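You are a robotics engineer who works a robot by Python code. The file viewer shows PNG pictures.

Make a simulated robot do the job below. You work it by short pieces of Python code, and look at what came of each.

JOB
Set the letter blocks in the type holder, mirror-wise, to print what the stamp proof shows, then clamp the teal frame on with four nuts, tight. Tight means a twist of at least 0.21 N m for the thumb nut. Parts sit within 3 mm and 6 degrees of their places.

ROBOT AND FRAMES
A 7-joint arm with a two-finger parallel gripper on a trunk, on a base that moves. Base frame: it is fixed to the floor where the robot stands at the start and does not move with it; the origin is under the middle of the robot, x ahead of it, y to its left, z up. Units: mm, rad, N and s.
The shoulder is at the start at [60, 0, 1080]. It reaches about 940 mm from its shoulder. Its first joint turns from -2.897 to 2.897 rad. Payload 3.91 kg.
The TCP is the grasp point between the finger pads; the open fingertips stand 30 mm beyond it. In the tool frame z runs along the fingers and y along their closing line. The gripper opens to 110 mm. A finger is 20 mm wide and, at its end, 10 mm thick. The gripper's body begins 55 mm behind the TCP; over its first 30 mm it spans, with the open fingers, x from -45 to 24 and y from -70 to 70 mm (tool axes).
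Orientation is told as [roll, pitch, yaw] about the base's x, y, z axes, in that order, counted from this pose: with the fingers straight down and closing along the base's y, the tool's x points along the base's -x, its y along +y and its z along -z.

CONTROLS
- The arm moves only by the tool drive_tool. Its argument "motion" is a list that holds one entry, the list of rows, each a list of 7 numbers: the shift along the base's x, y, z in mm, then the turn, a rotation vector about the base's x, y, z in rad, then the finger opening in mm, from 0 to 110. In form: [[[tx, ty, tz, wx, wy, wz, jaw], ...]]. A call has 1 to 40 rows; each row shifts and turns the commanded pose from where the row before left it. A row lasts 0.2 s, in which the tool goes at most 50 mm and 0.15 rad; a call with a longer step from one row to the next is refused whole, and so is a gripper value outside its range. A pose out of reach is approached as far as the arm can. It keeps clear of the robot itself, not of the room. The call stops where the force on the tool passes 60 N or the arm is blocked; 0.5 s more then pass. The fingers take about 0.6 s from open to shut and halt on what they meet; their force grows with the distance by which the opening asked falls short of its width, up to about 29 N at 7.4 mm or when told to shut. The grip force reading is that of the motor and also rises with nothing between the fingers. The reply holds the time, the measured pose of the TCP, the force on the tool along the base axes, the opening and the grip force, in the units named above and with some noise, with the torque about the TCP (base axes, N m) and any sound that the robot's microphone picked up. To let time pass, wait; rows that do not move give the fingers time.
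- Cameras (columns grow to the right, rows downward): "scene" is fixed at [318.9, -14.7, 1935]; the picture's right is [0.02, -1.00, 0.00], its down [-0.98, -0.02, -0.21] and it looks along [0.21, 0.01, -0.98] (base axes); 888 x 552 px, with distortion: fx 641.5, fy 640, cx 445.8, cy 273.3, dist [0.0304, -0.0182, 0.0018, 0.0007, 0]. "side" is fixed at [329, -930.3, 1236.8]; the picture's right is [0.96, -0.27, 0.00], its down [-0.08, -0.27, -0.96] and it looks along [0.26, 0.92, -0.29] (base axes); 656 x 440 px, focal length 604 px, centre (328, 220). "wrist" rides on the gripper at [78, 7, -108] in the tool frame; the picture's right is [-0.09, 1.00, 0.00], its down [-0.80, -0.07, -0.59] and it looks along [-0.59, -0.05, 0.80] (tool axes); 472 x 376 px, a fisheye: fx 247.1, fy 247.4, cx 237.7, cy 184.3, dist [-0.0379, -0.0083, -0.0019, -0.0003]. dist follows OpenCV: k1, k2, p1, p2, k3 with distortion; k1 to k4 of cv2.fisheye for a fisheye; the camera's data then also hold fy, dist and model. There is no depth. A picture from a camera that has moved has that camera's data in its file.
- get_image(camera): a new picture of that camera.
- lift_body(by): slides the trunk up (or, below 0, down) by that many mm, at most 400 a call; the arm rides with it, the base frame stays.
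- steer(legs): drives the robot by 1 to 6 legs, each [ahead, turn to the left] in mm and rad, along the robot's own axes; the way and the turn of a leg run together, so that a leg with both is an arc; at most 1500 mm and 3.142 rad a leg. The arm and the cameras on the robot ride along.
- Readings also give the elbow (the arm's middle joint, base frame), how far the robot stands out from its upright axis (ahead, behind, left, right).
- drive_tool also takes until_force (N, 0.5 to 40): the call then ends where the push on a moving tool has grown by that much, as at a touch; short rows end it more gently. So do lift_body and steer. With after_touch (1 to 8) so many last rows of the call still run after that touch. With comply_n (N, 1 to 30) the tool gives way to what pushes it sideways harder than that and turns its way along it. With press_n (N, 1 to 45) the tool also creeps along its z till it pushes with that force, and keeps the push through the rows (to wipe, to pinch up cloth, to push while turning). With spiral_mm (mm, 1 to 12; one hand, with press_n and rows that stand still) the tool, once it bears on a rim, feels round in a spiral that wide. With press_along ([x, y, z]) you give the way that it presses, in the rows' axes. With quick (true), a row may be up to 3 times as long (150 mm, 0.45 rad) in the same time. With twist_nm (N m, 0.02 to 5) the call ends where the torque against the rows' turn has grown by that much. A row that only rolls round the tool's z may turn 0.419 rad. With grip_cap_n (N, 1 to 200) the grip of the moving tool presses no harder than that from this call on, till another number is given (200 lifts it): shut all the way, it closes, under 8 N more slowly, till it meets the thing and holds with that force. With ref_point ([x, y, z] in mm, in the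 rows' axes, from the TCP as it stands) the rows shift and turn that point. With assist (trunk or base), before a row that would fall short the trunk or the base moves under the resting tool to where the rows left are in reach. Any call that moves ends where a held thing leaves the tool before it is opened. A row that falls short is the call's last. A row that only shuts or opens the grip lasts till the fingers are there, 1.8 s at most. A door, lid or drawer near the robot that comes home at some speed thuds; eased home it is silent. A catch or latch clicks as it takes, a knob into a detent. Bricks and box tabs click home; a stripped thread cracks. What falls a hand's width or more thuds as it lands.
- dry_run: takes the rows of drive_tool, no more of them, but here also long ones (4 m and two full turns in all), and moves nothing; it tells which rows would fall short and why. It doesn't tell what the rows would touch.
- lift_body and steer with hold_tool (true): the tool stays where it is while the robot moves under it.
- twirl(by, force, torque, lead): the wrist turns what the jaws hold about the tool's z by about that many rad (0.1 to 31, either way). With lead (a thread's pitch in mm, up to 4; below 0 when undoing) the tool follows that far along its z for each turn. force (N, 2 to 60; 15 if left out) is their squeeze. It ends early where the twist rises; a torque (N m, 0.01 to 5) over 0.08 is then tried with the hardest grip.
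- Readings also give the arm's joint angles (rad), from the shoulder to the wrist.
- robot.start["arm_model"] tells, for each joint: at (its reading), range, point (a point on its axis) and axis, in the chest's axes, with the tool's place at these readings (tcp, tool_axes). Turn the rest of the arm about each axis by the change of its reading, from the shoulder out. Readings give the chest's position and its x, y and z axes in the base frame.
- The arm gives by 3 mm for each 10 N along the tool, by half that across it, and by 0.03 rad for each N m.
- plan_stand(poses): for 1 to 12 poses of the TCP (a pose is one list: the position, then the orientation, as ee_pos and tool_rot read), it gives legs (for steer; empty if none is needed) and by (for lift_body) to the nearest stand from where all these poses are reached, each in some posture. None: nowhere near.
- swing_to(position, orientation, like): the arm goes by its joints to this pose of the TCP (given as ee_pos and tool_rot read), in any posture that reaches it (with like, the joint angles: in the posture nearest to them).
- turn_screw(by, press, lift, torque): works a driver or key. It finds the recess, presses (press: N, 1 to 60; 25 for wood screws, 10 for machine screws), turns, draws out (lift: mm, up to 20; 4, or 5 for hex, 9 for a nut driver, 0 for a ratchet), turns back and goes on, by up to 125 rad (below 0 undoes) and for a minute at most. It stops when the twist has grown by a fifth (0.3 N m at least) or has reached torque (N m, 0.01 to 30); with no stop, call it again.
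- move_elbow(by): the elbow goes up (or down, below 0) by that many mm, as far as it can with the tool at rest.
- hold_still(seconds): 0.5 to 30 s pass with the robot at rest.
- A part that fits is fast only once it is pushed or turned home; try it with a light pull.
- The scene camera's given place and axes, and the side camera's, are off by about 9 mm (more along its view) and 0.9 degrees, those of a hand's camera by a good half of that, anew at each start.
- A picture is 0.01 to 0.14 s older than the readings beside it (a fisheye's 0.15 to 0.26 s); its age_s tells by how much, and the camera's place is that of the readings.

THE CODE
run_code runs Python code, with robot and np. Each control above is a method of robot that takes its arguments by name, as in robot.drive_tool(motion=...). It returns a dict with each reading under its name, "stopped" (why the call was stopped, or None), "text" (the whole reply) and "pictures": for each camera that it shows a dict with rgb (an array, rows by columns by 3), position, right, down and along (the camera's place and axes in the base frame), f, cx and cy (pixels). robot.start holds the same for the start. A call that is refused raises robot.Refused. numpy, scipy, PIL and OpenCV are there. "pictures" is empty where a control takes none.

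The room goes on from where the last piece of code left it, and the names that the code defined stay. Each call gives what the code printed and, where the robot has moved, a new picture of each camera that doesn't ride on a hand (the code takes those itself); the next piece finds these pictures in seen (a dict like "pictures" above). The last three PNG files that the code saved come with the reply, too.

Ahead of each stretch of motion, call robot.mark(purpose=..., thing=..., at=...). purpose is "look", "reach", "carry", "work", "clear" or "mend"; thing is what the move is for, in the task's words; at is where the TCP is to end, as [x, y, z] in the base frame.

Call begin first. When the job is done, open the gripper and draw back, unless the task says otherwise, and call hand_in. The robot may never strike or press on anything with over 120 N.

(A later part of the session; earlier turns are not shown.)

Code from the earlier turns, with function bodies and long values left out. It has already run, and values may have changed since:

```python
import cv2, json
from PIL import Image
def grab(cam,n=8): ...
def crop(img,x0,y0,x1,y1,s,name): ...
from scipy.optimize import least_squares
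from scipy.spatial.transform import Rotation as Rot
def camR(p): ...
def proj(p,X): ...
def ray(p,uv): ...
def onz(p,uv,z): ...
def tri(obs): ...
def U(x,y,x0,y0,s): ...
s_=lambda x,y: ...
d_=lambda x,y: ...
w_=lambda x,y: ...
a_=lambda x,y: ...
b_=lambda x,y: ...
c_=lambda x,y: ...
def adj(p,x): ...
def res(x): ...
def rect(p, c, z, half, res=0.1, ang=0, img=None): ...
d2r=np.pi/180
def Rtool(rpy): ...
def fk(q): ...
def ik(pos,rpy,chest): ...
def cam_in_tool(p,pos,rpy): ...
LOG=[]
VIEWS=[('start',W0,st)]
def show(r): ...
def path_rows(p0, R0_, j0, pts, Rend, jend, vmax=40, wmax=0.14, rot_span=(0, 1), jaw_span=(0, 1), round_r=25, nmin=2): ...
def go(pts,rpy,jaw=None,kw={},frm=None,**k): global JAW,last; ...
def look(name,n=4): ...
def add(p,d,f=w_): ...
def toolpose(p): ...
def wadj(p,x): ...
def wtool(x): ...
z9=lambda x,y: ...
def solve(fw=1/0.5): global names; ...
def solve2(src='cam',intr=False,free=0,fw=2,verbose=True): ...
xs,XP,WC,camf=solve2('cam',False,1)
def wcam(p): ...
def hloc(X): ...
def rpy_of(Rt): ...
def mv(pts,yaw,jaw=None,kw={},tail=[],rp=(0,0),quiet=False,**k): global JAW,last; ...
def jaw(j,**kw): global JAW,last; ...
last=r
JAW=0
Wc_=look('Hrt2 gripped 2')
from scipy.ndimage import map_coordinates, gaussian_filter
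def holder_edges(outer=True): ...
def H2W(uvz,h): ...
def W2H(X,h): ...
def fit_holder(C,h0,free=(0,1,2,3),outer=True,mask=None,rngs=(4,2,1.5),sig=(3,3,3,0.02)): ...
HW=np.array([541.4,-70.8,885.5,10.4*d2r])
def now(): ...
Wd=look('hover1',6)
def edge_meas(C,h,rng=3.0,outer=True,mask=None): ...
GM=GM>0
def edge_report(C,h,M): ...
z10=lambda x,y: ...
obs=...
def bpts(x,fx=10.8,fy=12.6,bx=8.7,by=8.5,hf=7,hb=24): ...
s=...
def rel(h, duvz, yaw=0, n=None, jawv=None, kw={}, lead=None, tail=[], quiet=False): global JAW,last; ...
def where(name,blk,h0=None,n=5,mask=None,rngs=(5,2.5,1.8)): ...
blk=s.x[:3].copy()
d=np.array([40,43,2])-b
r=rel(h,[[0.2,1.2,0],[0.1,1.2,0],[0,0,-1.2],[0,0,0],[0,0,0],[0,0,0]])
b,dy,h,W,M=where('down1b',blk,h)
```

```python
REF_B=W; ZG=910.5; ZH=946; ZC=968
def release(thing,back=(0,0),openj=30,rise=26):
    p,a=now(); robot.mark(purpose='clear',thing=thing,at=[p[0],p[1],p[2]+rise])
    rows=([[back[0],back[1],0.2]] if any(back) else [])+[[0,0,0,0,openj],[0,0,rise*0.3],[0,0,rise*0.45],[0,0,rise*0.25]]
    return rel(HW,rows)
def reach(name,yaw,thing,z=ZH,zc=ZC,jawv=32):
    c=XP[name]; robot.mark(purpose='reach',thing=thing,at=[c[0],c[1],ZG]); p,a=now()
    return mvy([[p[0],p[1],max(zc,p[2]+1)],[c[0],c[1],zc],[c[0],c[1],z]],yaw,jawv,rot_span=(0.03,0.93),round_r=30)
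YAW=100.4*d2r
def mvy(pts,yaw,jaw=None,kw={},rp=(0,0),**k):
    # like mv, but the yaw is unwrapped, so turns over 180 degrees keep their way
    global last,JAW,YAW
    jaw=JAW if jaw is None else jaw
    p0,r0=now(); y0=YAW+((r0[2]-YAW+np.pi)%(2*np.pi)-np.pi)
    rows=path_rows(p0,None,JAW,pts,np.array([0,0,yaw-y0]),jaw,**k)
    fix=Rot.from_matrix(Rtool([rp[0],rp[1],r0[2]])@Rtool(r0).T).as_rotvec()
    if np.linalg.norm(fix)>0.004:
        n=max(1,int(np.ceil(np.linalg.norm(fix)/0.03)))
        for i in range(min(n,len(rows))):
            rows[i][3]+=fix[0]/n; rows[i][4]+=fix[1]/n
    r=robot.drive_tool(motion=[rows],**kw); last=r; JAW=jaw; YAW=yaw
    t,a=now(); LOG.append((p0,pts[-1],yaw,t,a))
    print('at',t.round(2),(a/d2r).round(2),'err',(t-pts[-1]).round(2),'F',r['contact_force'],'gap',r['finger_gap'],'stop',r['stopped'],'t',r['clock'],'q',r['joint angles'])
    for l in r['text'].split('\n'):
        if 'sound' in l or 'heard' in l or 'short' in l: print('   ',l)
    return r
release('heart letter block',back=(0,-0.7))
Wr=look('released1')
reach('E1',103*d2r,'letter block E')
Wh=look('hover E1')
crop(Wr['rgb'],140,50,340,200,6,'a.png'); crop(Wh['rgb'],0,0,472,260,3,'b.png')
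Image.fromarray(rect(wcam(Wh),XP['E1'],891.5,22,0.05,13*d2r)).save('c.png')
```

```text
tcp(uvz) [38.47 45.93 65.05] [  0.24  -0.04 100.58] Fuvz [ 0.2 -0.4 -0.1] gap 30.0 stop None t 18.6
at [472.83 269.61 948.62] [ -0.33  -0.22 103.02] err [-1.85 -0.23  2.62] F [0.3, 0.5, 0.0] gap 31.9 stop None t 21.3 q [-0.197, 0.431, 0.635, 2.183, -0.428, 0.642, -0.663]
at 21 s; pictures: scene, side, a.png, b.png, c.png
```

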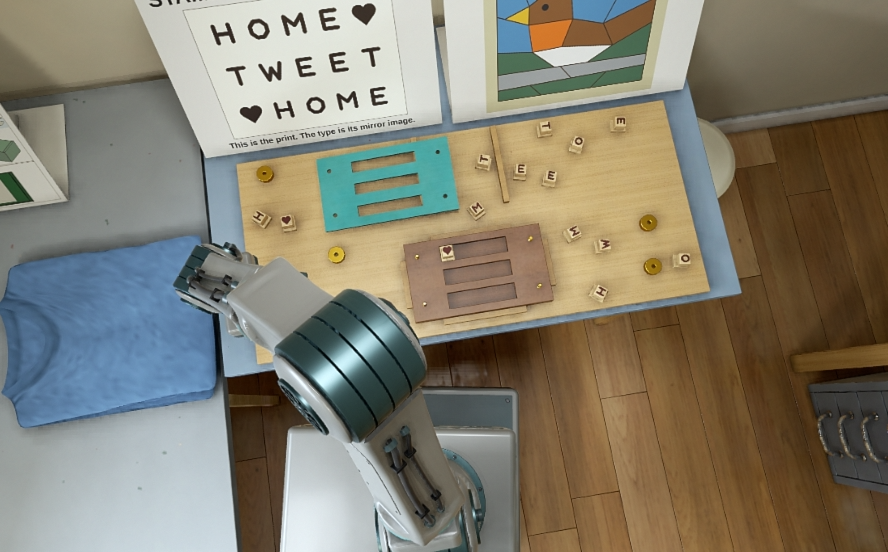

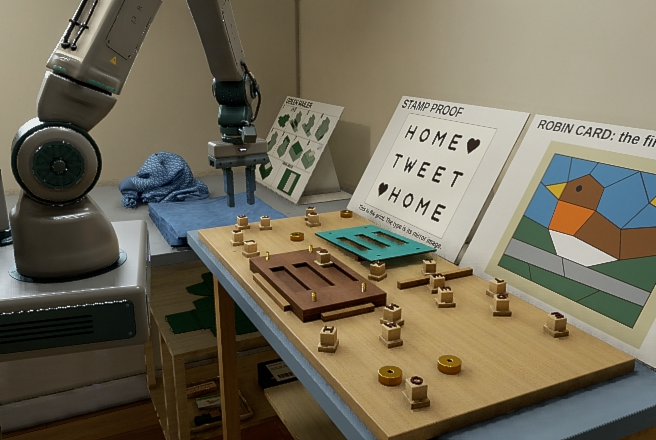

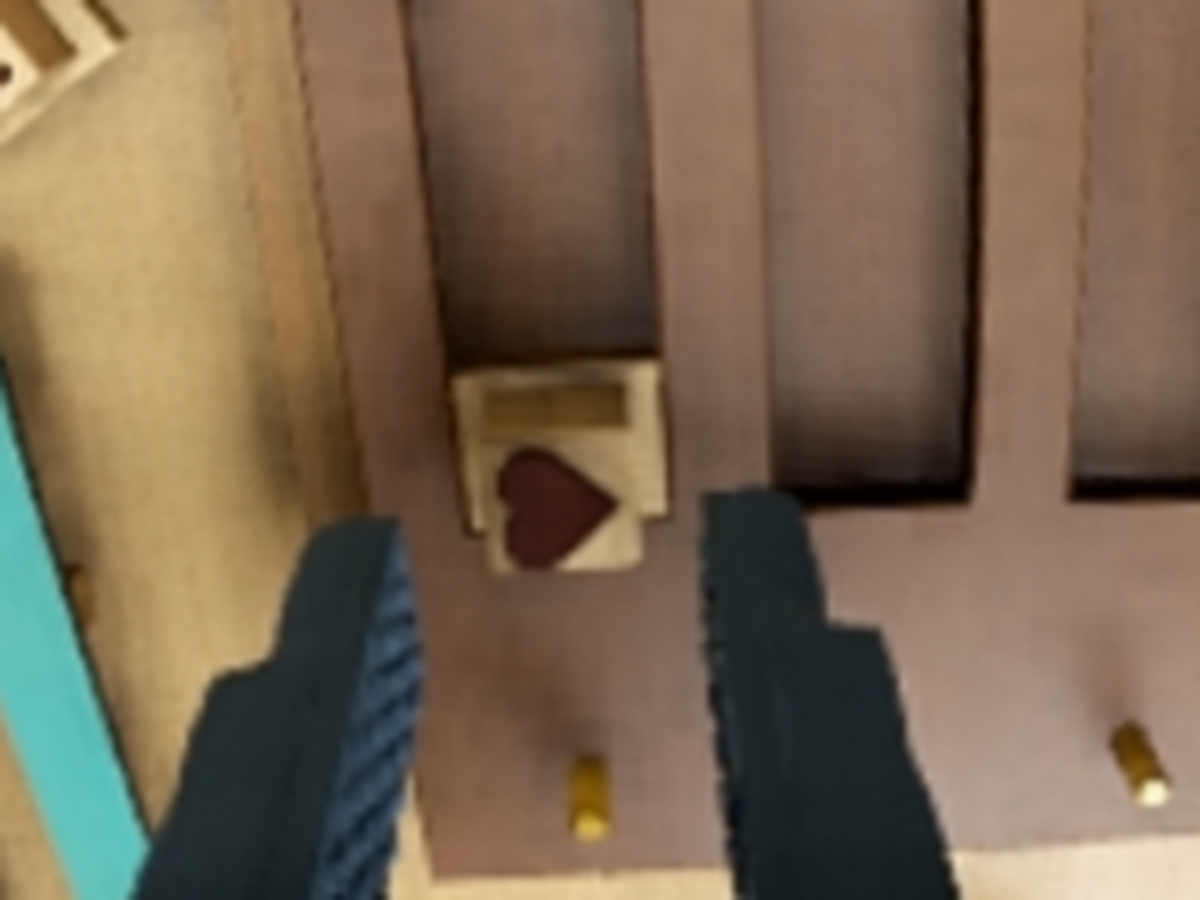

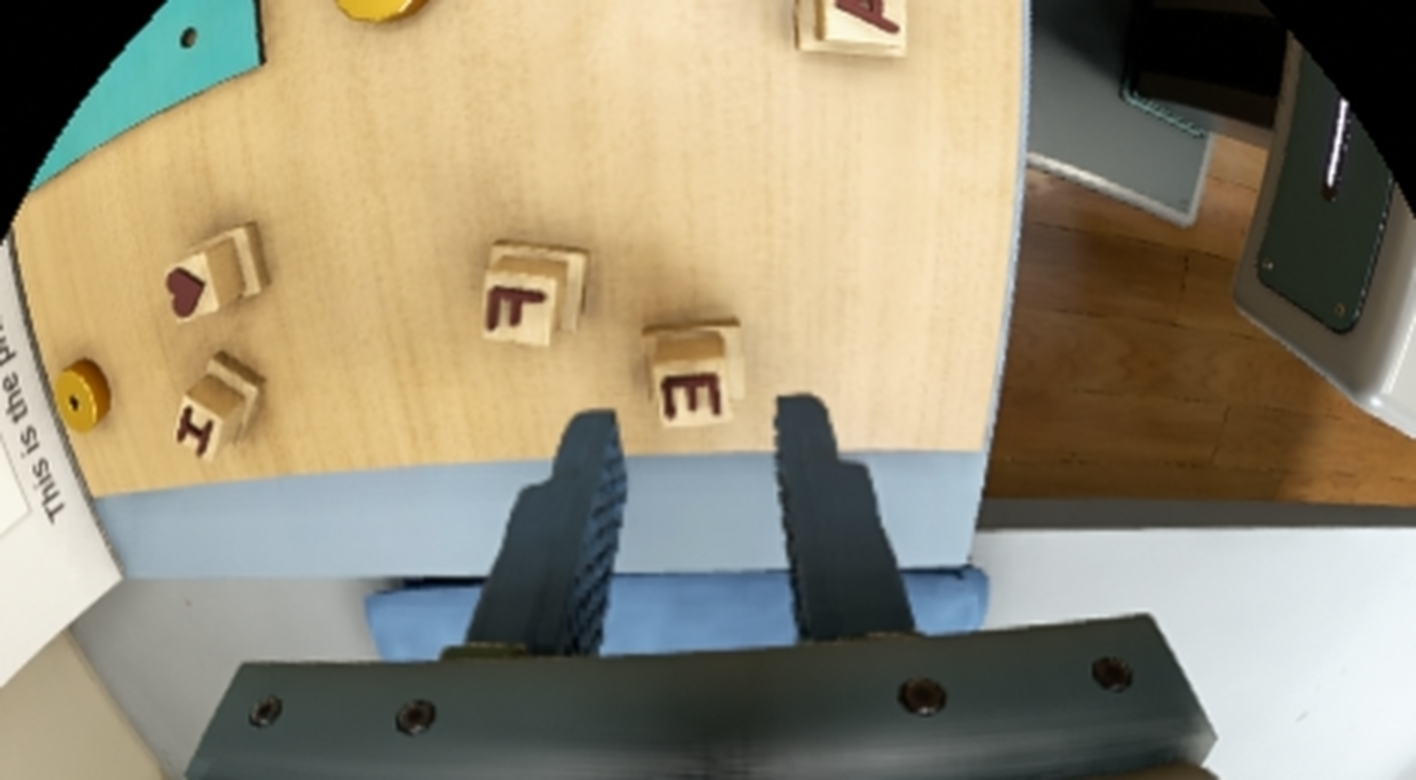

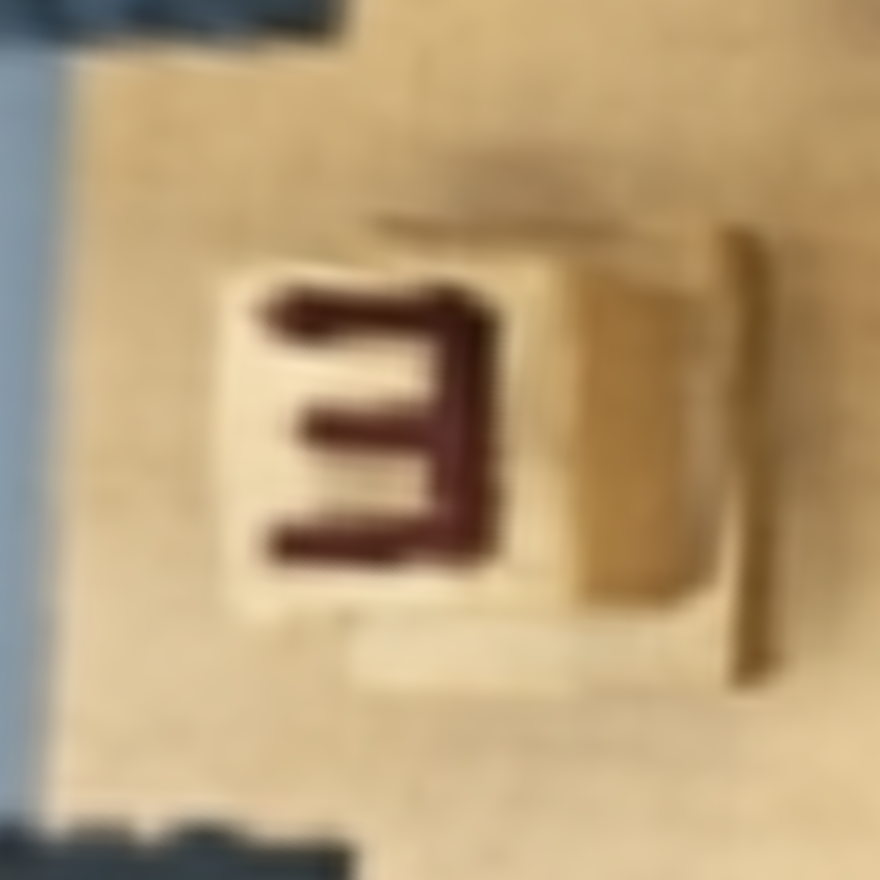

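```python
ZL=891.8
def glyph(W,name,up,c0=None,zl=ZL,C=None,half=16):
    C=wcam(W) if C is None else C; c=np.array(XP[name] if c0 is None else c0,float)[:2]; res=0.1
    for it in range(3):
        im=rect(C,c,zl,half,res,up,img=W['f32']); R_,G_,B_=im[...,0],im[...,1],im[...,2]
        m=((G_<0.62*R_)&((G_-B_)<0.45*(R_-G_)+3)&(R_>B_*1.1)).astype(np.uint8)
        n,lab,stt,cen=cv2.connectedComponentsWithStats(m); N=m.shape[0]
        sc_=[stt[i,4]*np.exp(-np.sum((cen[i]-N/2)**2)/(2*70**2)) for i in range(1,n)]; i=1+int(np.argmax(sc_)); g=(lab==i)
        ys,xs_=np.nonzero(g); cy=(np.percentile(ys,0.5)+np.percentile(ys,99.5))/2; cx=(np.percentile(xs_,0.5)+np.percentile(xs_,99.5))/2
        du=(N/2-0.5-cy)*res; dv=(N/2-0.5-cx)*res
        c=c+[du*np.cos(up)-dv*np.sin(up),du*np.sin(up)+dv*np.cos(up)]
        if it<2 and name[0]!='O':
            gf=gaussian_filter(g.astype(np.float32),3); best=[]
            my,mx=ys.mean(),xs_.mean()
            for a in np.arange(-14,14.1,0.5):
                A=cv2.getRotationMatrix2D((float(mx),float(my)),-a,1); A[:,2]+=[N/2-.5-mx,N/2-.5-my]; q=cv2.warpAffine(gf,A,(N,N))
                best.append(((q*(q[::-1] if name[0]=='E' else q[:,::-1])).sum(),a))
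            up=up+max(best)[1]*d2r
    vis=np.clip(rect(C,c,zl,20,0.06,up,img=W['f32']),0,255).astype(np.uint8).copy(); n=vis.shape[0]//2
    cv2.line(vis,(n,0),(n,2*n),(0,255,0),1); cv2.line(vis,(0,n),(2*n,n),(0,255,0),1)
    return c,up,vis,((ys.max()-ys.min())*res,(xs_.max()-xs_.min())*res)
EST=np.array([473.8,269.7,948.3])   # running estimate of the TCP: dead reckoning blended with the readings
_drive=robot.drive_tool
def raw_now():
    p=robot.get_image(camera='wrist')['pictures']['wrist']; t,Rt=toolpose(p)
    a=rpy_of(Rt); b=np.array(last['tool_rot']); b[2]=a[2]+((b[2]-a[2]+np.pi)%(2*np.pi)-np.pi)
    return (t+np.array(last['ee_pos']))/2,(a+b)/2
def drive(rows,**kw):
    global last,EST,JAW
    r=robot.drive_tool(motion=[[list(map(float,x)) for x in rows]],**kw); last=r; JAW=rows[-1][6]
    t,a=raw_now(); d=np.array(rows)[:,:3]
    if r['stopped'] or any(k in kw for k in('press_n','comply_n','ref_point')): EST=t
    else:
        pr=EST+d.sum(0); g=0.5 if np.linalg.norm(d.sum(0))>60 else 0.2; EST=pr+g*(t-pr)
        if np.linalg.norm(t-pr)>4: print('  !! off plan by',(t-pr).round(1)); EST=t
    for l in r['text'].split('\n'):
        if 'sound' in l or 'heard' in l or 'short' in l: print('   ',l)
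    return r
def now():
    t,a=raw_now(); return EST.copy(),a
def rel(h,duvz,kw={}):
    c,s=np.cos(h[3]),np.sin(h[3]); rows=[]; j=JAW
    for d in duvz:
        j=d[4] if len(d)>4 else j
        rows.append([c*d[0]-s*d[1],s*d[0]+c*d[1],d[2],0,0,d[3] if len(d)>3 else 0,j])
    r=drive(rows,**kw); t,a=now(); F=np.array(r.get('mean force') or r['contact_force'])
    print('  tcp(uvz)',W2H(t,HW)[0].round(2),(a/d2r).round(2),'Fuvz',np.round([c*F[0]+s*F[1],-s*F[0]+c*F[1],F[2]],1),'gap',r['finger_gap'],'stop',(r['stopped'] or '')[:40],'t',r['clock'])
    return r
def mvy(pts,yaw,jaw=None,kw={},rp=(0,0),tail=[],**k):
    global YAW
    jaw=JAW if jaw is None else jaw
    p0,r0=now(); y0=YAW+((r0[2]-YAW+np.pi)%(2*np.pi)-np.pi)
    rows=path_rows(p0,None,JAW,pts,np.array([0,0,yaw-y0]),jaw,**k)
    fix=Rot.from_matrix(Rtool([rp[0],rp[1],r0[2]])@Rtool(r0).T).as_rotvec()
    if np.linalg.norm(fix)>0.005:
        n=min(len(rows),max(1,int(np.ceil(np.linalg.norm(fix)/0.03))))
        if np.linalg.norm(fix)<0.012: fix*=0.6
        for i in range(n): rows[i][3]+=fix[0]/n; rows[i][4]+=fix[1]/n
    r=drive(rows+tail,**kw); YAW=yaw; t,a=now()
    print('at',t.round(2),(a/d2r).round(2),'err',(t-pts[-1]).round(2),'F',r['contact_force'],'gap',r['finger_gap'],'stop',r['stopped'],'t',r['clock'],'q',r['joint angles'])
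    return r
def wcamE(W):
    # wrist camera placed by the running estimate
    C=wcam(W); t,Rt=toolpose(W); C['position']=C['position']+(EST-t); return C
XOFF=2.0
def grip(c,yaw,z=None):
    z=ZG if z is None else z
    t=np.array([c[0]+XOFF*np.cos(yaw),c[1]+XOFF*np.sin(yaw)])
    p,a=now()
    r=mvy([[t[0],t[1],p[2]-16],[t[0],t[1],z]],yaw,vmax=14,rot_span=(0,0.5),tail=[[0,0,0,0,0,0,0]],round_r=8)
    return r
c,up,vis,sz=glyph(Wh,'E1',13*d2r,C=wcamE(Wh)); print(c,up/d2r,sz)
grip(c,up+np.pi/2)
Wg=look('grip E1')
Image.fromarray(np.hstack([vis,cv2.resize(Wg['rgb'][100:180,195:275],(vis.shape[0],)*2,interpolation=cv2.INTER_CUBIC)])).save('a.png')
```

```text
[476.14300736 271.82084747] 11.000000000000002 (np.float64(12.700000000000001), np.float64(10.0))
at [475.67 273.7  910.37] [ -0.16   0.3  101.1 ] err [-0.09 -0.09 -0.13] F [-0.7, 0.9, -0.4] gap 17.2 stop None t 23.0 q [-0.288, 0.52, 0.543, 2.18, -0.515, 0.565, -0.548]
at 23 s; pictures: scene, side, a.png
```

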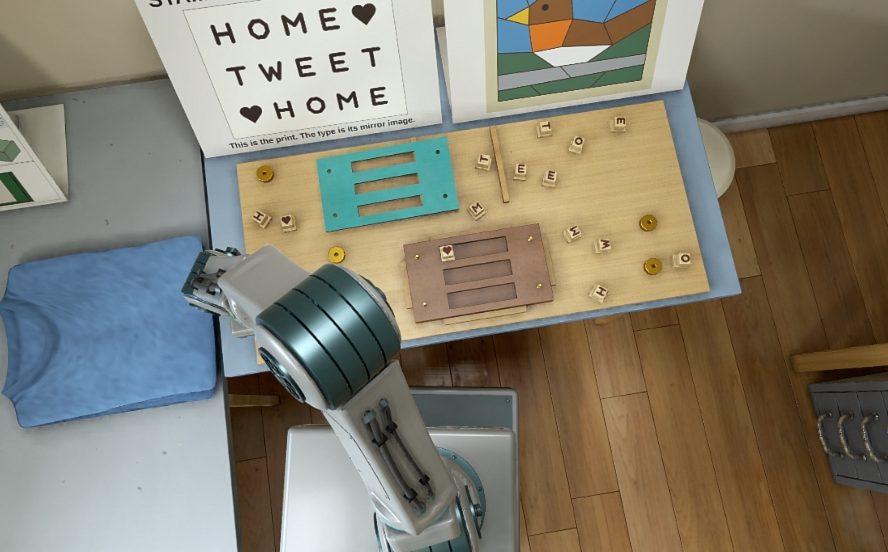

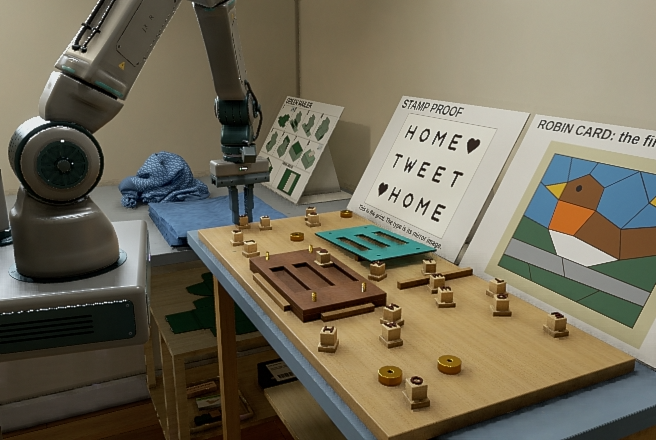

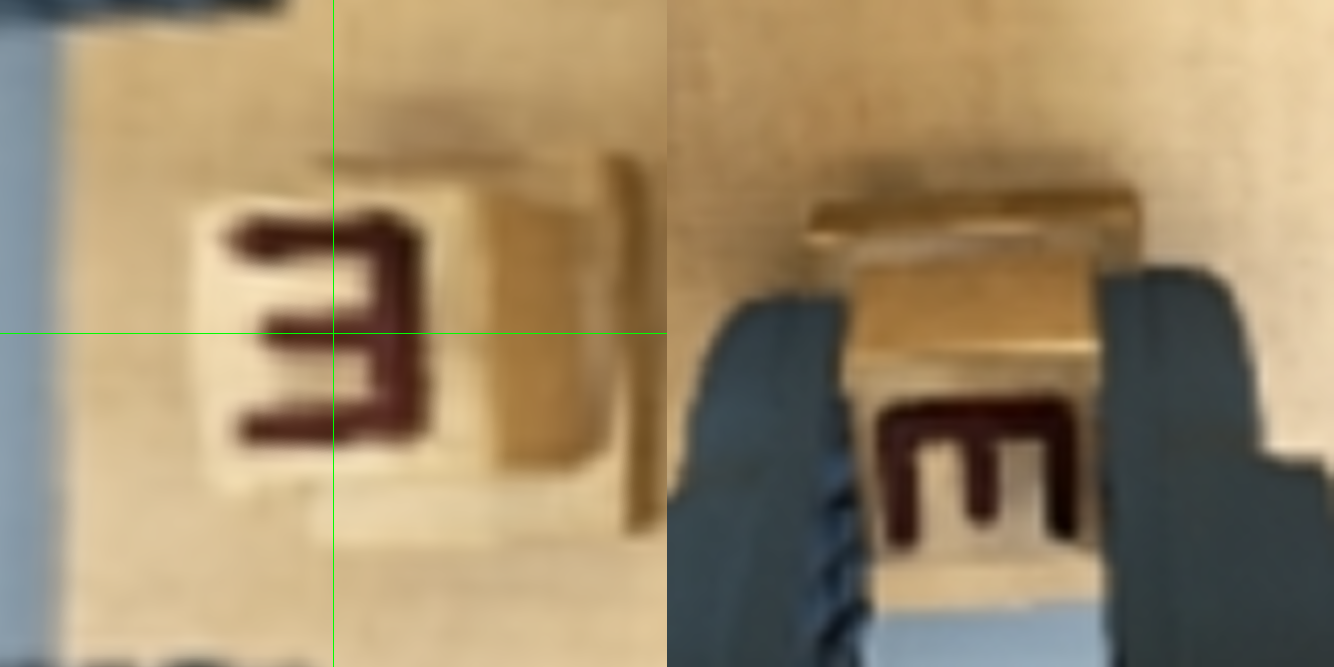

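```python
def carry(thing,u,v,side,zh=946,zc=ZC,xo=XOFF):
    # side +1: camera on the right (yaw 100), -1: camera on the left (yaw -80)
    yaw=HW[3]+side*np.pi/2; tg=H2W([u-(1.5 if side>0 else -0.0),v+side*xo],HW)[0]; p,a=now()
    robot.mark(purpose='carry',thing=thing,at=[tg[0],tg[1],926])
    return mvy([[p[0],p[1],zc],[tg[0],tg[1],zc],[tg[0],tg[1],zh]],yaw,rot_span=(0.12,0.92),round_r=22)
FX,FY,BX,BY,HF,HB=10.9,12.85,8.85,8.6,7.5,24.2
s=least_squares(lambda x:np.r_[(proj(WC,bpts(np.array([x[0],x[1],47.5]),fx=FX,hf=x[2],hb=x[3],bx=x[4],fy=x[5],by=x[6]))-obs).ravel()/0.3],[0,0,7,24,8.7,12.6,8.5]); print(s.x.round(2),(s.fun*0.3).round(1))
BY0=s.x[1]; HF,HB,BX,FY,BY=s.x[2:]
def inhand(W,zb,show=False):
    g=np.log(W['f32'].sum(2)+15); g=gaussian_filter(g,0.3); dxs=np.arange(-5,7,0.05); tot=[]
    for (xe,ze,hw) in((FX,0,9),(FX,-HF,10),(BX,-HB,6),(-BX,-HB,6)):
        ys=np.linspace(-hw,hw,15)+BY0; sc_=[]
        for dx in dxs:
            uv=proj(WC,np.stack([np.full(15,xe+dx),ys,np.full(15,zb+ze)],1))
            sc_.append((map_coordinates(g,[uv[:,1]+0.6,uv[:,0]],order=1)-map_coordinates(g,[uv[:,1]-0.6,uv[:,0]],order=1)).mean())
        tot.append(sc_)
    return dxs,np.array(tot)
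carry('letter block E',40,20.5,1)
W=look('hover E1 place',5)
import matplotlib; matplotlib.use('Agg'); import matplotlib.pyplot as plt
fig,ax=plt.subplots(4,1,figsize=(12,10))
for a_x,(Wx,zb) in zip(ax,((Wd,47.5),(Wc_,47.5),(Wg,46.8),(W,46.8))):
    dxs,T=inhand(Wx,zb); a_x.plot(dxs,T.T); a_x.grid(); a_x.legend(['foot bot','foot top','body front','body back'])
plt.savefig('a.png'); crop(W['rgb'],180,80,300,200,10,'b.png')
```

```text
[-0.53  0.03  7.85 24.24  8.85 12.85  8.62] [-0.1  0.   0.2 -0.1  0.1 -0.1 -0.3 -0.2  0.6  0.3  0.1  0.1 -0.1 -0.2 -0.  -0.1 -0.4  0.2]
at [574.41 -40.99 945.59] [ -0.15  -0.17 100.64] err [-0.79  0.73 -0.41] F [-0.4, 0.5, 0.3] gap 16.9 stop None t 25.9 q [0.583, 0.421, 0.559, 2.185, -0.375, 0.625, -1.511]
Traceback (most recent call last):
  File "code25", line 20, in <module>
    import matplotlib; matplotlib.use('Agg'); import matplotlib.pyplot as plt
    ^^^^^^^^^^^^^^^^^
ModuleNotFoundError: No module named 'matplotlib'
at 26 s; pictures: scene, side
```

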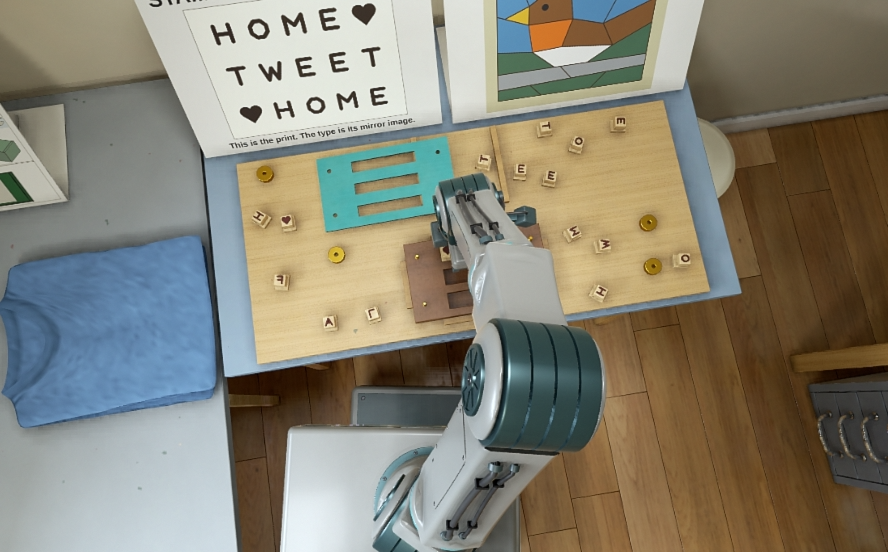

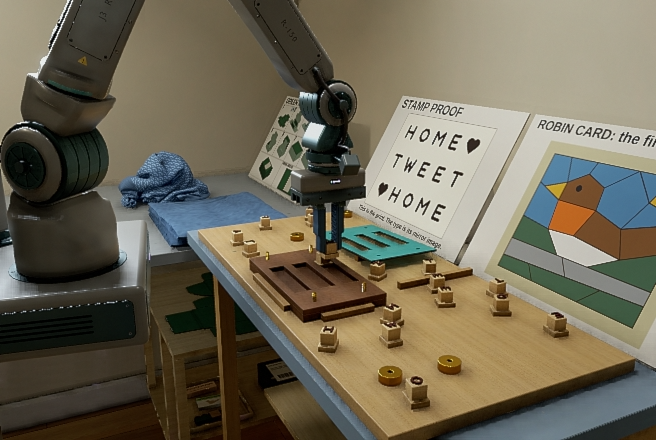

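```python
def peaks(Wx,zb):
    dxs,T=inhand(Wx,zb); return [[(round(float(dxs[f(t)]),2),round(float(t[f(t)]),2)) for f in(np.argmax,np.argmin)] for t in T]
for Wx,zb in ((Wd,47.5),(Wc_,47.5),(Wg,46.8),(W,46.8)): print(peaks(Wx,zb))
crop(W['rgb'],180,80,300,200,10,'b.png')
PLACED=[(40,44.7)]
def bmask(C,h,dil=2):
    m=GM.astype(np.uint8).copy()
    for u,v in PLACED:
        pts=[[u+a*13,v+b*11,0.5] for a in(-1,1) for b in(-1,1)]+[[u+a*9,v+b*9,21] for a in(-1,1) for b in(-1,1)]
        uv=proj(C,H2W(pts,h)); cv2.fillConvexPoly(m,cv2.convexHull(np.round(uv).astype(np.int32)),1)
    return cv2.dilate(m,np.ones((dil+1,dil+1),np.uint8))>0
# joint refinement: camera rotation + lens + holder sizes, each view with its own small pose error
sel=[(n,p) for n,p,r in VIEWS if n in('over holder','above Hrt2 b','at Hrt2 open','Hrt2 gripped 2','hover1','hover1c','down1b','released1','hover E1 place')]
DATA=[]
for n,p in sel:
    Cc=wcam(p); mk=bmask(Cc,HW) if n in('released1','hover E1 place') else GM
    h,k,e,M=fit_holder(Cc,HW,rngs=(5,2.5,1.8),sig=(6,6,4,0.03),mask=mk)
    DATA.append((p,h,np.array([m[0] for m in M]),np.array([m[1] for m in M]),np.array([m[2] for m in M]),np.array([m[3] for m in M])))
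EN=np.array([e[2] for e in holder_edges()],float)
def wc2(x):
    q=dict(WC); q['right'],q['down'],q['along']=camR(WC)@Rot.from_rotvec(x[:3]).as_matrix().T
    q['f']=WC['f']+x[3]; q['fy']=WC['fy']+x[3]; q['cx']=WC['cx']+x[4]; q['cy']=WC['cy']+x[5]; q['dist']=WC['dist']+np.array([x[6],0,0,0]); return q
def resj(x,lens):
    q=wc2(x); r=[]; off=np.r_[np.tile([x[7],x[7],x[8],x[8]],3),x[9],x[9],x[10],x[10]]
    for i,(p,h,Pp,uv,N,ei) in enumerate(DATA):
        d=x[11+6*i:17+6*i]; t,Rt=toolpose(p); Rt=Rot.from_rotvec([d[4],d[5],0]).as_matrix()@Rt
        c=dict(q); c['position']=t+Rt@q['position']; c['right'],c['down'],c['along']=camR(q)@Rt.T
        r.append(((proj(c,H2W(Pp+EN[ei]*off[ei][:,None],h+d[:4]))-uv)*N).sum(1)/0.25/3)
        r.append(d[4:]/0.002); r.append([(h[2]+d[2]-885.5)/1.0,(h[3]+d[3]-HW[3])/0.003])
    r.append(x[:3]/0.01); r.append(x[3:7]/np.array([3,3,3,0.01])/lens)
    return np.concatenate(r)
for lens in(1e-3,1):
    s=least_squares(resj,np.zeros(11+6*len(DATA)),args=(lens,),loss='soft_l1',f_scale=0.4,x_scale='jac'); print(round(s.cost,1),s.x[:11].round(4))
    print(np.array([np.r_[DATA[i][1]+s.x[11+6*i:15+6*i],s.x[15+6*i:17+6*i]] for i in range(len(DATA))]).round(4))
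```

```text
[[(-0.75, 0.1), (-4.25, -0.46)], [(-2.4, 0.42), (-0.8, -0.49)], [(6.95, 0.49), (-0.75, -0.65)], [(5.6, 0.19), (-2.55, -0.0)]]
[[(-4.85, 0.14), (4.75, -0.05)], [(-1.3, 0.13), (-2.6, -0.08)], [(-0.95, 0.08), (-4.35, -0.29)], [(-2.1, 0.61), (6.95, -0.16)]]
[[(-3.65, 0.23), (-1.25, -0.18)], [(-0.15, 0.23), (2.1, -0.18)], [(-0.15, 0.1), (-5.0, -0.92)], [(0.95, 0.23), (-5.0, -0.07)]]
[[(-1.0, 0.47), (-4.75, -0.43)], [(2.4, 0.52), (-1.25, -0.48)], [(6.65, 0.38), (-1.65, -0.72)], [(1.0, 0.28), (-1.75, -0.47)]]
182.1 [ 0.0015  0.0069  0.0008 -0.      0.      0.     -0.     -0.1339 -0.6228 -0.7758 -0.8248]
[[539.7158 -71.2676 883.0165   0.1821   0.0044  -0.0002]
 [539.8437 -72.8785 884.1355   0.181    0.0027   0.0028]
 [541.2527 -72.7037 884.4869   0.1807  -0.0007   0.0034]
 [541.931  -72.772  883.9873   0.1828   0.0013   0.0011]
 [539.5009 -71.3996 882.7724   0.1779   0.0001  -0.0003]
 [537.8045 -70.6587 882.3368   0.1781   0.0001  -0.0011]
 [540.356  -71.2402 883.1933   0.183    0.0013  -0.0003]
 [540.2859 -70.8405 882.9122   0.1818   0.      -0.0005]
 [538.9696 -70.4634 882.7005   0.1826  -0.0001  -0.0002]]
180.6 [ 0.0004  0.003  -0.001  -0.2137  0.4591  1.0417  0.     -0.1341 -0.6127 -0.7729 -0.7994]
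[[539.4039 -71.2846 883.143    0.1829   0.0043  -0.    ]
 [539.6429 -72.7629 884.5334   0.1798   0.0022   0.0006]
 [540.9403 -72.5445 884.7546   0.1791  -0.0009   0.0011]
 [541.6061 -72.6715 884.2969   0.1816   0.0006  -0.    ]
 [539.5193 -71.5577 882.7802   0.1792  -0.      -0.0002]
 [537.8163 -70.8079 882.3524   0.1793  -0.0001  -0.001 ]
 [540.3732 -71.4001 883.2138   0.1842   0.001   -0.0002]
 [540.312  -71.0127 882.9268   0.183   -0.0002  -0.0004]
 [538.9912 -70.7421 882.7448   0.1837  -0.0005  -0.0001]]
at 26 s; pictures: b.png
```

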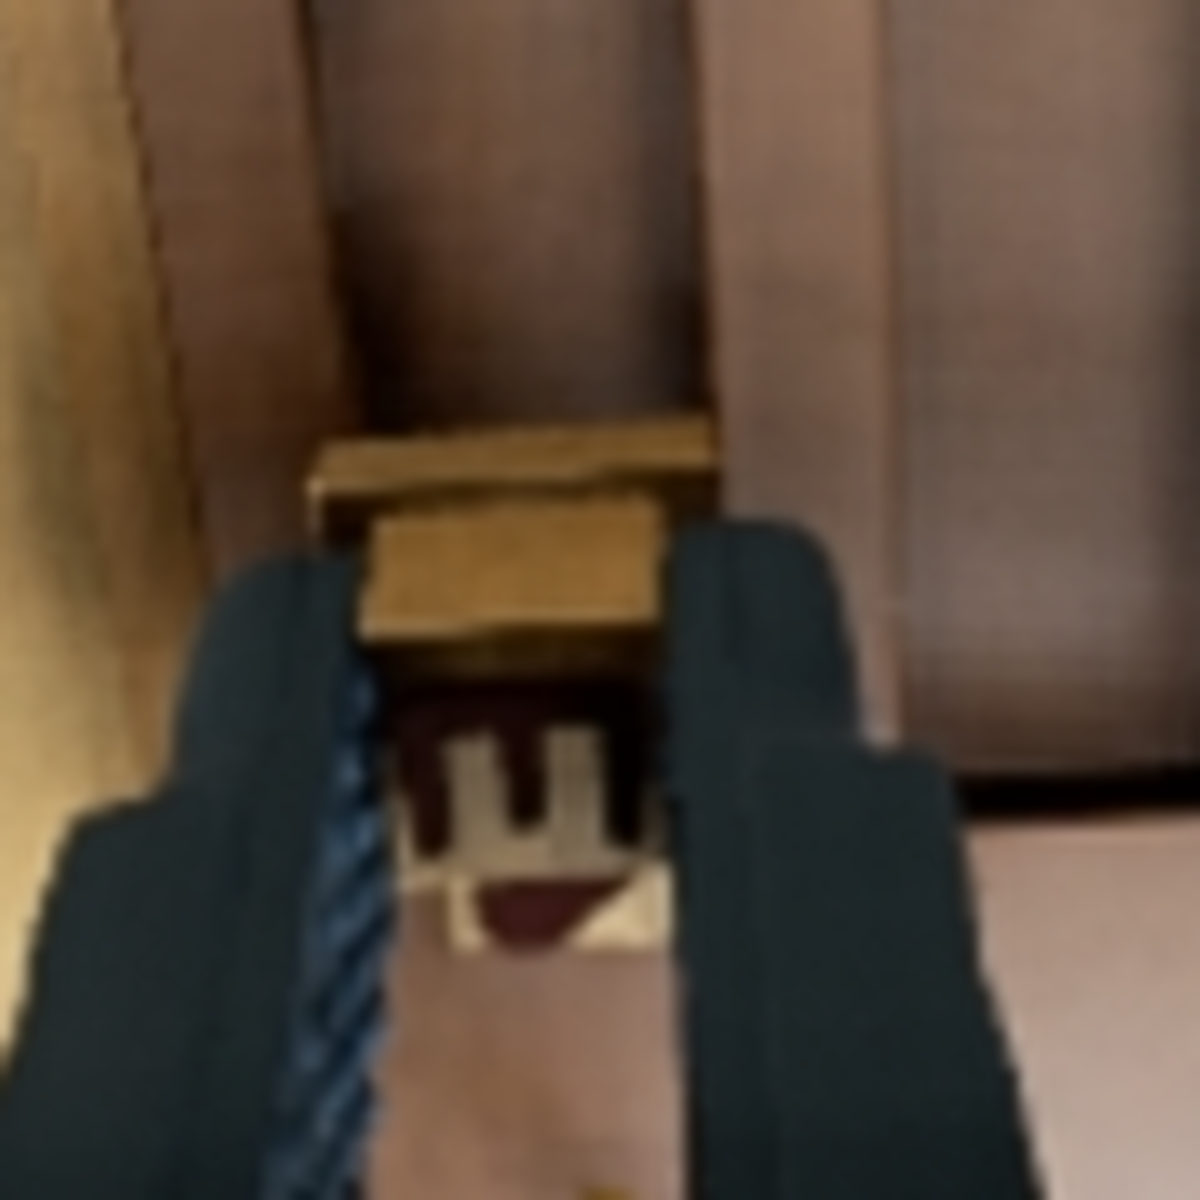

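```python
s=least_squares(resj,np.zeros(11+6*len(DATA)),args=(1e-3,),loss='soft_l1',f_scale=0.4,x_scale='jac')
WC_old=WC; WC=wc2(s.x); PU,PV=13.73,56.42; OU,OV=66.58,115.62
def holder_edges(outer=True):
    E=[]
    for cu in (40,0,-40):
        E+=[((cu+PU,-PV+2),(cu+PU,PV-2),(-1,0),'p'),((cu-PU,-PV+2),(cu-PU,PV-2),(1,0),'p'),((cu-PU+2,PV),(cu+PU-2,PV),(0,-1),'p'),((cu-PU+2,-PV),(cu+PU-2,-PV),(0,1),'p')]
    if outer: E+=[((OU,-112),(OU,112),(-1,0),'o'),((-OU,-112),(-OU,112),(1,0),'o'),((-63,OV),(63,OV),(0,-1),'o'),((-63,-OV),(63,-OV),(0,1),'o')]
    return E
HW=np.array([540.6,-71.6,883.3,10.4*d2r]); ZL=890.4
V={n:p for n,p,r in VIEWS}
ZB0=48.6
s=least_squares(lambda x:np.r_[(proj(WC,bpts(np.array([x[0],x[1],ZB0]),fx=FX,hf=x[2],hb=x[3],bx=x[4],fy=x[5],by=x[6]))-obs).ravel()/0.3],[0,0,7,24,8.7,12.6,8.5]); print(s.x.round(2))
BY0=s.x[1]; HF,HB,BX,FY,BY=s.x[2:]; blk1=np.array([s.x[0],s.x[1],ZB0])
def locate(W,blk,h0=None,rep=True):
    C=wcam(W); h0=HW if h0 is None else h0
    h,k,e,M=fit_holder(C,h0,rngs=(5,2.5,1.8),sig=(6,6,4,0.03),mask=bmask(C,h0))
    t,Rt=toolpose(W); b=W2H(t+Rt@blk,h)[0]; dy=(rpy_of(Rt)[2]-h[3]+np.pi/4)%(np.pi/2)-np.pi/4
    print('  holder',h[:3].round(2),round(h[3]/d2r,2),k,round(e,2),'block uvz',b.round(2),'yaw',round(dy/d2r,2))
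    if rep: edge_report(C,h,M)
    return b,dy,h,M
for n in('hover1c','down1','down1b'): locate(V[n],blk1)
b,dy,h,M=locate(V['released1'],blk1); Cr=wcam(V['released1']); z6=lambda x,y:U(x,y,140,50,6)
print('foot top',W2H(onz(Cr,[z6(452,376),z6(661,359),z6(668,516),z6(472,531)],h[2]+0.5),h).round(2))
for zz in(16,18): print('body top',W2H(onz(Cr,[z6(482,441),z6(630,428),z6(645,567),z6(491,573)],h[2]+zz),h).round(2).tolist())
print(peaks(Wd,ZB0)); print(peaks(W,ZB0-0.7))
b,dy,h,M=locate(W,np.array([-2.3,BY0,ZB0-0.7]))
```

```text
[ 0.26 -0.27  7.98 24.62  8.83 12.9   8.63]
  holder [537.73 -70.66 882.41] 10.21 450 0.12 block uvz [40.67 45.18  0.63] yaw -0.02
{0: (38, 0.0), 1: (37, -0.15), 4: (43, -0.39), 5: (50, 0.03), 6: (10, -0.03), 8: (51, -0.01), 9: (53, -0.06), 10: (12, 0.08), 12: (46, 0.06), 13: (84, -0.0), 14: (26, -0.01)}
  holder [540.08 -71.26 884.46] 10.36 419 0.12 block uvz [39.48 44.21 -5.57] yaw -0.03
{0: (37, 0.04), 1: (35, -0.1), 4: (41, -0.44), 5: (50, 0.08), 6: (9, 0.01), 8: (51, -0.01), 9: (54, -0.05), 10: (12, -0.02), 12: (45, 0.04), 13: (84, -0.09), 14: (1, 2.58)}
  holder [540.35 -71.35 883.28] 10.47 421 0.12 block uvz [39.59 45.18 -6.22] yaw 0.23
{0: (36, 0.02), 1: (35, -0.15), 4: (41, -0.27), 5: (50, 0.02), 6: (9, -0.1), 8: (51, -0.02), 9: (53, -0.07), 10: (12, 0.0), 12: (44, -0.0), 13: (84, 0.01), 14: (6, 1.99)}
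  holder [540.24 -70.83 882.94] 10.42 459 0.13 block uvz [39.49 45.87 18.86] yaw 0.18
{0: (40, 0.01), 1: (38, -0.18), 4: (46, -0.11), 5: (50, 0.06), 6: (10, -0.01), 8: (51, -0.09), 9: (53, -0.03), 10: (12, -0.01), 12: (50, 0.02), 13: (84, -0.04), 14: (25, 0.05)}
foot top [[52.55 34.12  0.5 ]
 [26.63 33.91  0.5 ]
 [26.89 55.78  0.5 ]
 [52.49 56.02  0.5 ]]
body top [[48.06, 36.83, 16.0], [30.98, 36.54, 16.0], [30.31, 54.84, 16.0], [48.88, 54.25, 16.0]]
body top [[47.83, 35.99, 18.0], [30.98, 35.7, 18.0], [30.32, 53.77, 18.0], [48.65, 53.19, 18.0]]
[[(-5.0, 0.43), (-3.5, -0.46)], [(-1.65, 0.42), (-0.05, -0.49)], [(6.95, 0.13), (-0.0, -0.65)], [(6.4, 0.19), (-1.7, -0.0)]]
[[(-0.25, 0.47), (-4.0, -0.43)], [(3.15, 0.52), (-0.5, -0.48)], [(6.95, 0.28), (-0.9, -0.72)], [(1.75, 0.28), (-0.95, -0.47)]]
  holder [538.95 -70.47 882.71] 10.47 471 0.13 block uvz [39.61 25.74 14.85] yaw 0.14
{0: (33, -0.05), 1: (33, -0.16), 3: (12, -0.13), 4: (39, -0.18), 5: (55, -0.01), 6: (7, -0.08), 7: (12, 0.07), 8: (55, -0.04), 9: (55, -0.05), 10: (12, 0.19), 11: (12, 0.24), 12: (49, 0.01), 13: (95, 0.02), 14: (2, -2.54)}
at 26 s; pictures: none, as the robot has not moved
```

```python
def overlay(W,blk,h,name='b.png',extra=None):
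    im=cv2.resize(W['rgb'][70:200,170:310],None,fx=8,fy=8,interpolation=cv2.INTER_CUBIC).copy()
    f=lambda uv:tuple(np.round((uv-[170,70]+0.5)*8-0.5).astype(int))
    for q in proj(WC,bpts(blk,FX,FY,BX,BY,HF,HB)): cv2.circle(im,f(q),3,(0,255,0),-1)
    if name: Image.fromarray(im).save(name)
    return im
def lower(blk,b,dy,h,u,vd,z=2.0):
    d=np.array([u,vd,z])-b
    rel(h,[[d[0]*.6,d[1]*.6,d[2]*.3,-dy],[d[0]*.4,d[1]*.4,d[2]*.45],[0,0,d[2]*.25]])
    W=look('rim',4); b,dy,h,M=locate(W,blk,h,rep=False); return b,dy,h,W
def seat(blk,b,dy,h,u,vd,vf,zf=-6.0):
    d=np.array([u,vd,zf])-b; dz=d[2]+0.3
    rows=[[d[0],d[1],-0.3,-dy if abs(dy)>0.004 else 0]]+[[0,0,dz*f] for f in(.2,.3,.25,.15,.1)]
    if abs(vf-vd)>0.05: rows+=[[0,(vf-vd)*.6,0],[0,(vf-vd)*.4,0]]
    rows+=[[0,0,-0.9],[0,0,0],[0,0,0],[0,0,0]]
    r=rel(h,rows,kw=dict(until_force=5))
    W=look('seated',4); b,dy,h,M=locate(W,blk,h,rep=False); return b,dy,h,W,r
blk=np.array([-0.4,-0.4,ZB0-0.7])
b,dy,h,M=locate(W,blk,rep=False)
b,dy,h,W=lower(blk,b,dy,h,40,21.4); i1=overlay(W,blk,h,'a.png')
if abs(b[0]-40)<1.5 and abs(b[1]-21.4)<1.5:
    b,dy,h,W,r=seat(blk,b,dy,h,40,21.4,23.3); overlay(W,blk,h)
```

```text
holder [538.95 -70.47 882.71] 10.47 471 0.13 block uvz [39.74 23.84 14.85] yaw 0.14
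  tcp(uvz) [39.   21.83 49.34] [ -0.16  -0.17 100.15] Fuvz [ 0.4 -0.3 -0.6] gap 16.9 stop  t 26.9
  holder [538.75 -69.04 882.65] 10.46 452 0.15 block uvz [40.39 20.71  2.31] yaw -0.31
  tcp(uvz) [38.97 21.4  44.65] [ -0.06  -0.1  100.68] Fuvz [-1.3 -0.2  0.9] gap 16.9 stop stopped in row 5: the force on the tool  t 28.4
  holder [539.27 -70.65 883.55] 10.45 445 0.13 block uvz [40.45 21.03 -3.55] yaw 0.24
at 28 s; pictures: scene, side, a.png, b.png
```

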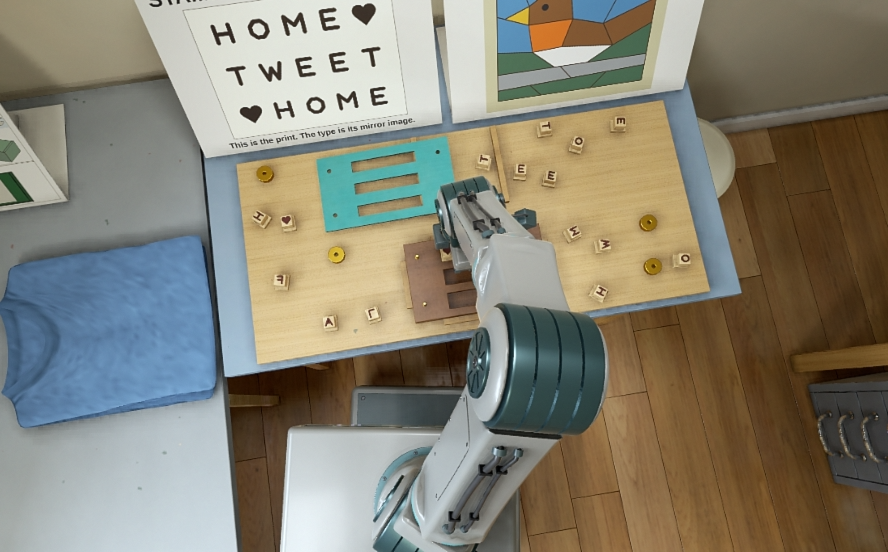

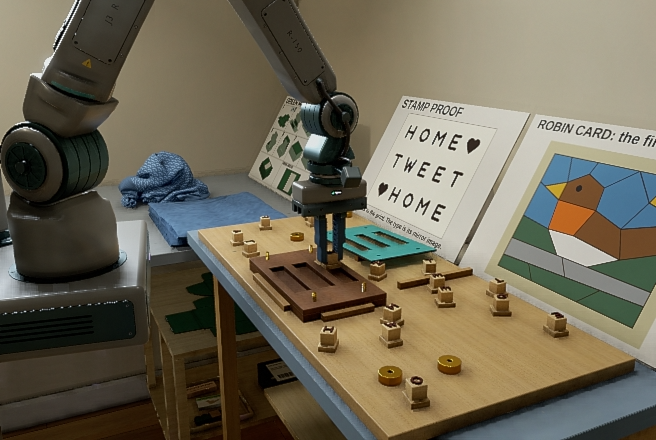

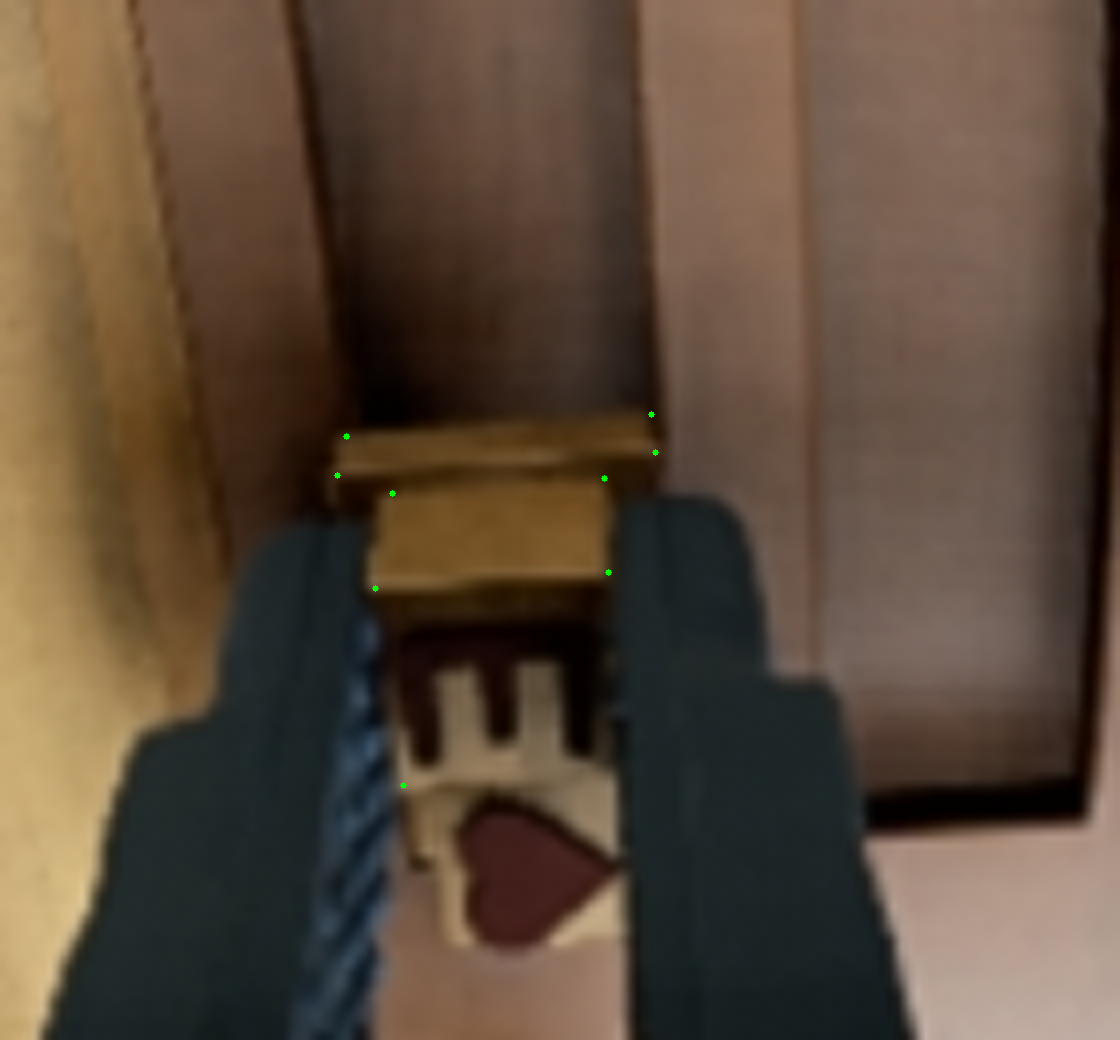

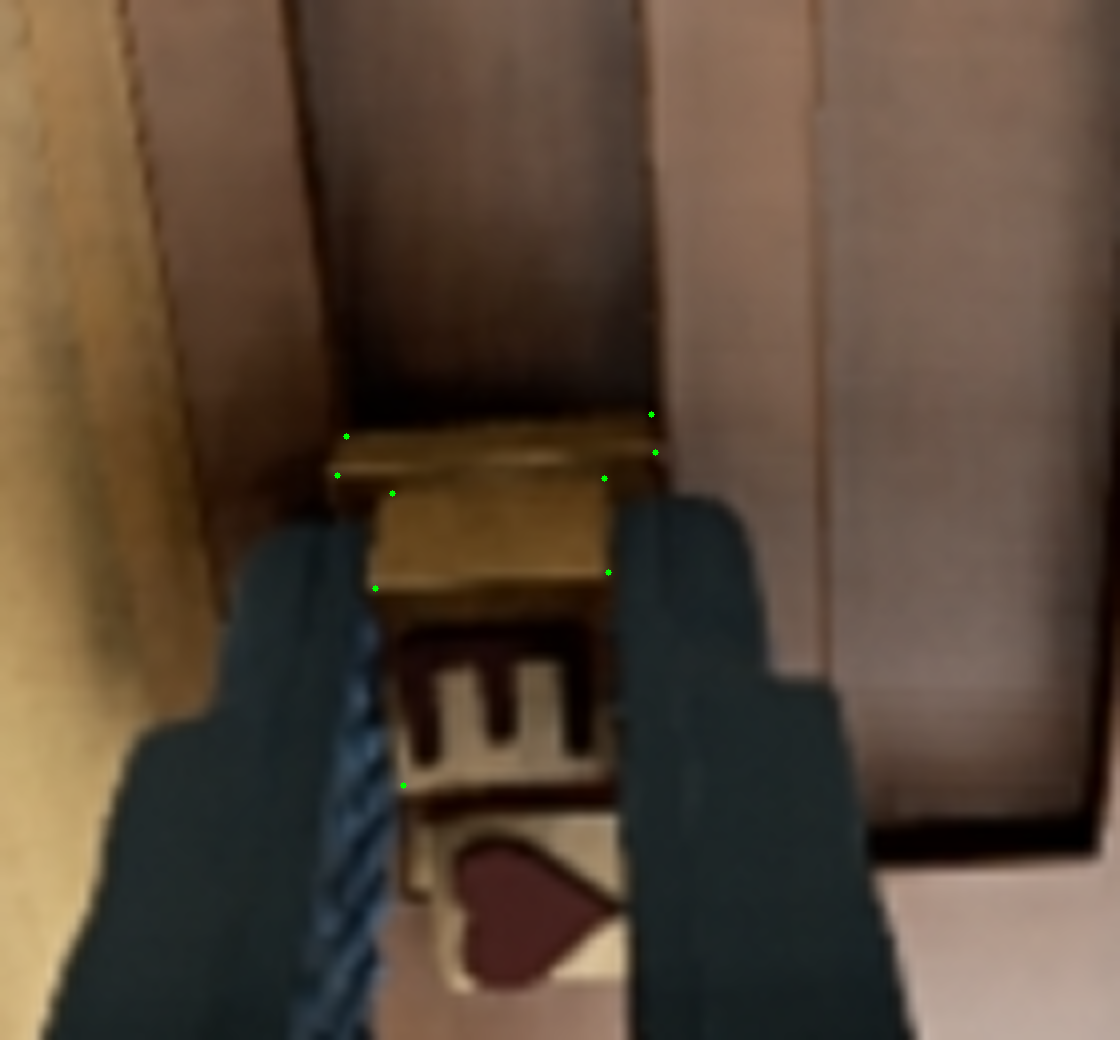

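```python
r=rel(h,[[-0.7,0,-0.5],[0,0,-1.2],[0,0,-0.8],[0,1.2,0],[0,1.0,0],[0,0,-0.9],[0,0,0],[0,0,0],[0,0,0]],kw=dict(until_force=6))
W=look('seated',4); b,dy,h,M=locate(W,blk,h,rep=False); overlay(W,blk,h); print(r['text'])
```

```text
tcp(uvz) [38.25 23.69 41.47] [ -0.06  -0.09 100.67] Fuvz [ 0. -0. -0.] gap 16.9 stop  t 30.3
  holder [538.75 -69.77 884.4 ] 10.44 445 0.15 block uvz [40.07 23.31 -6.43] yaw 0.22
clock: 30.3
ee_pos: [574.1, -42.0, 925.4]
tool_rot: [0.0, -0.001, 1.757]
contact_force: [0.0, -0.5, 0.2]
mean force: [0.02, 0.0, -0.02]
ft_torque: [0.02, -0.01, 0.03]
finger_gap: 16.9
grip_force: 28.9
joint angles: [0.552, 0.464, 0.522, 2.194, -0.417, 0.578, -1.477]
elbow: [356.9, -88.2, 1404.7]
joints allow a turn about the tool's z of: [5.934, -2.094]
trunk travel left (down, up): [-524.0, 86.0]
robot x, y, heading: [115.6, 0.6, -0.002]
stands out: [516.0, 250.0, 258.0, 258.0]
chest position: [118.8, -0.3, 1078.2]
chest axes: [[1.0, 0.0, 0.0], [0.0, 1.0, 0.0], [0.0, 0.0, 1.0]]
at 30 s; pictures: scene, side, b.png
```

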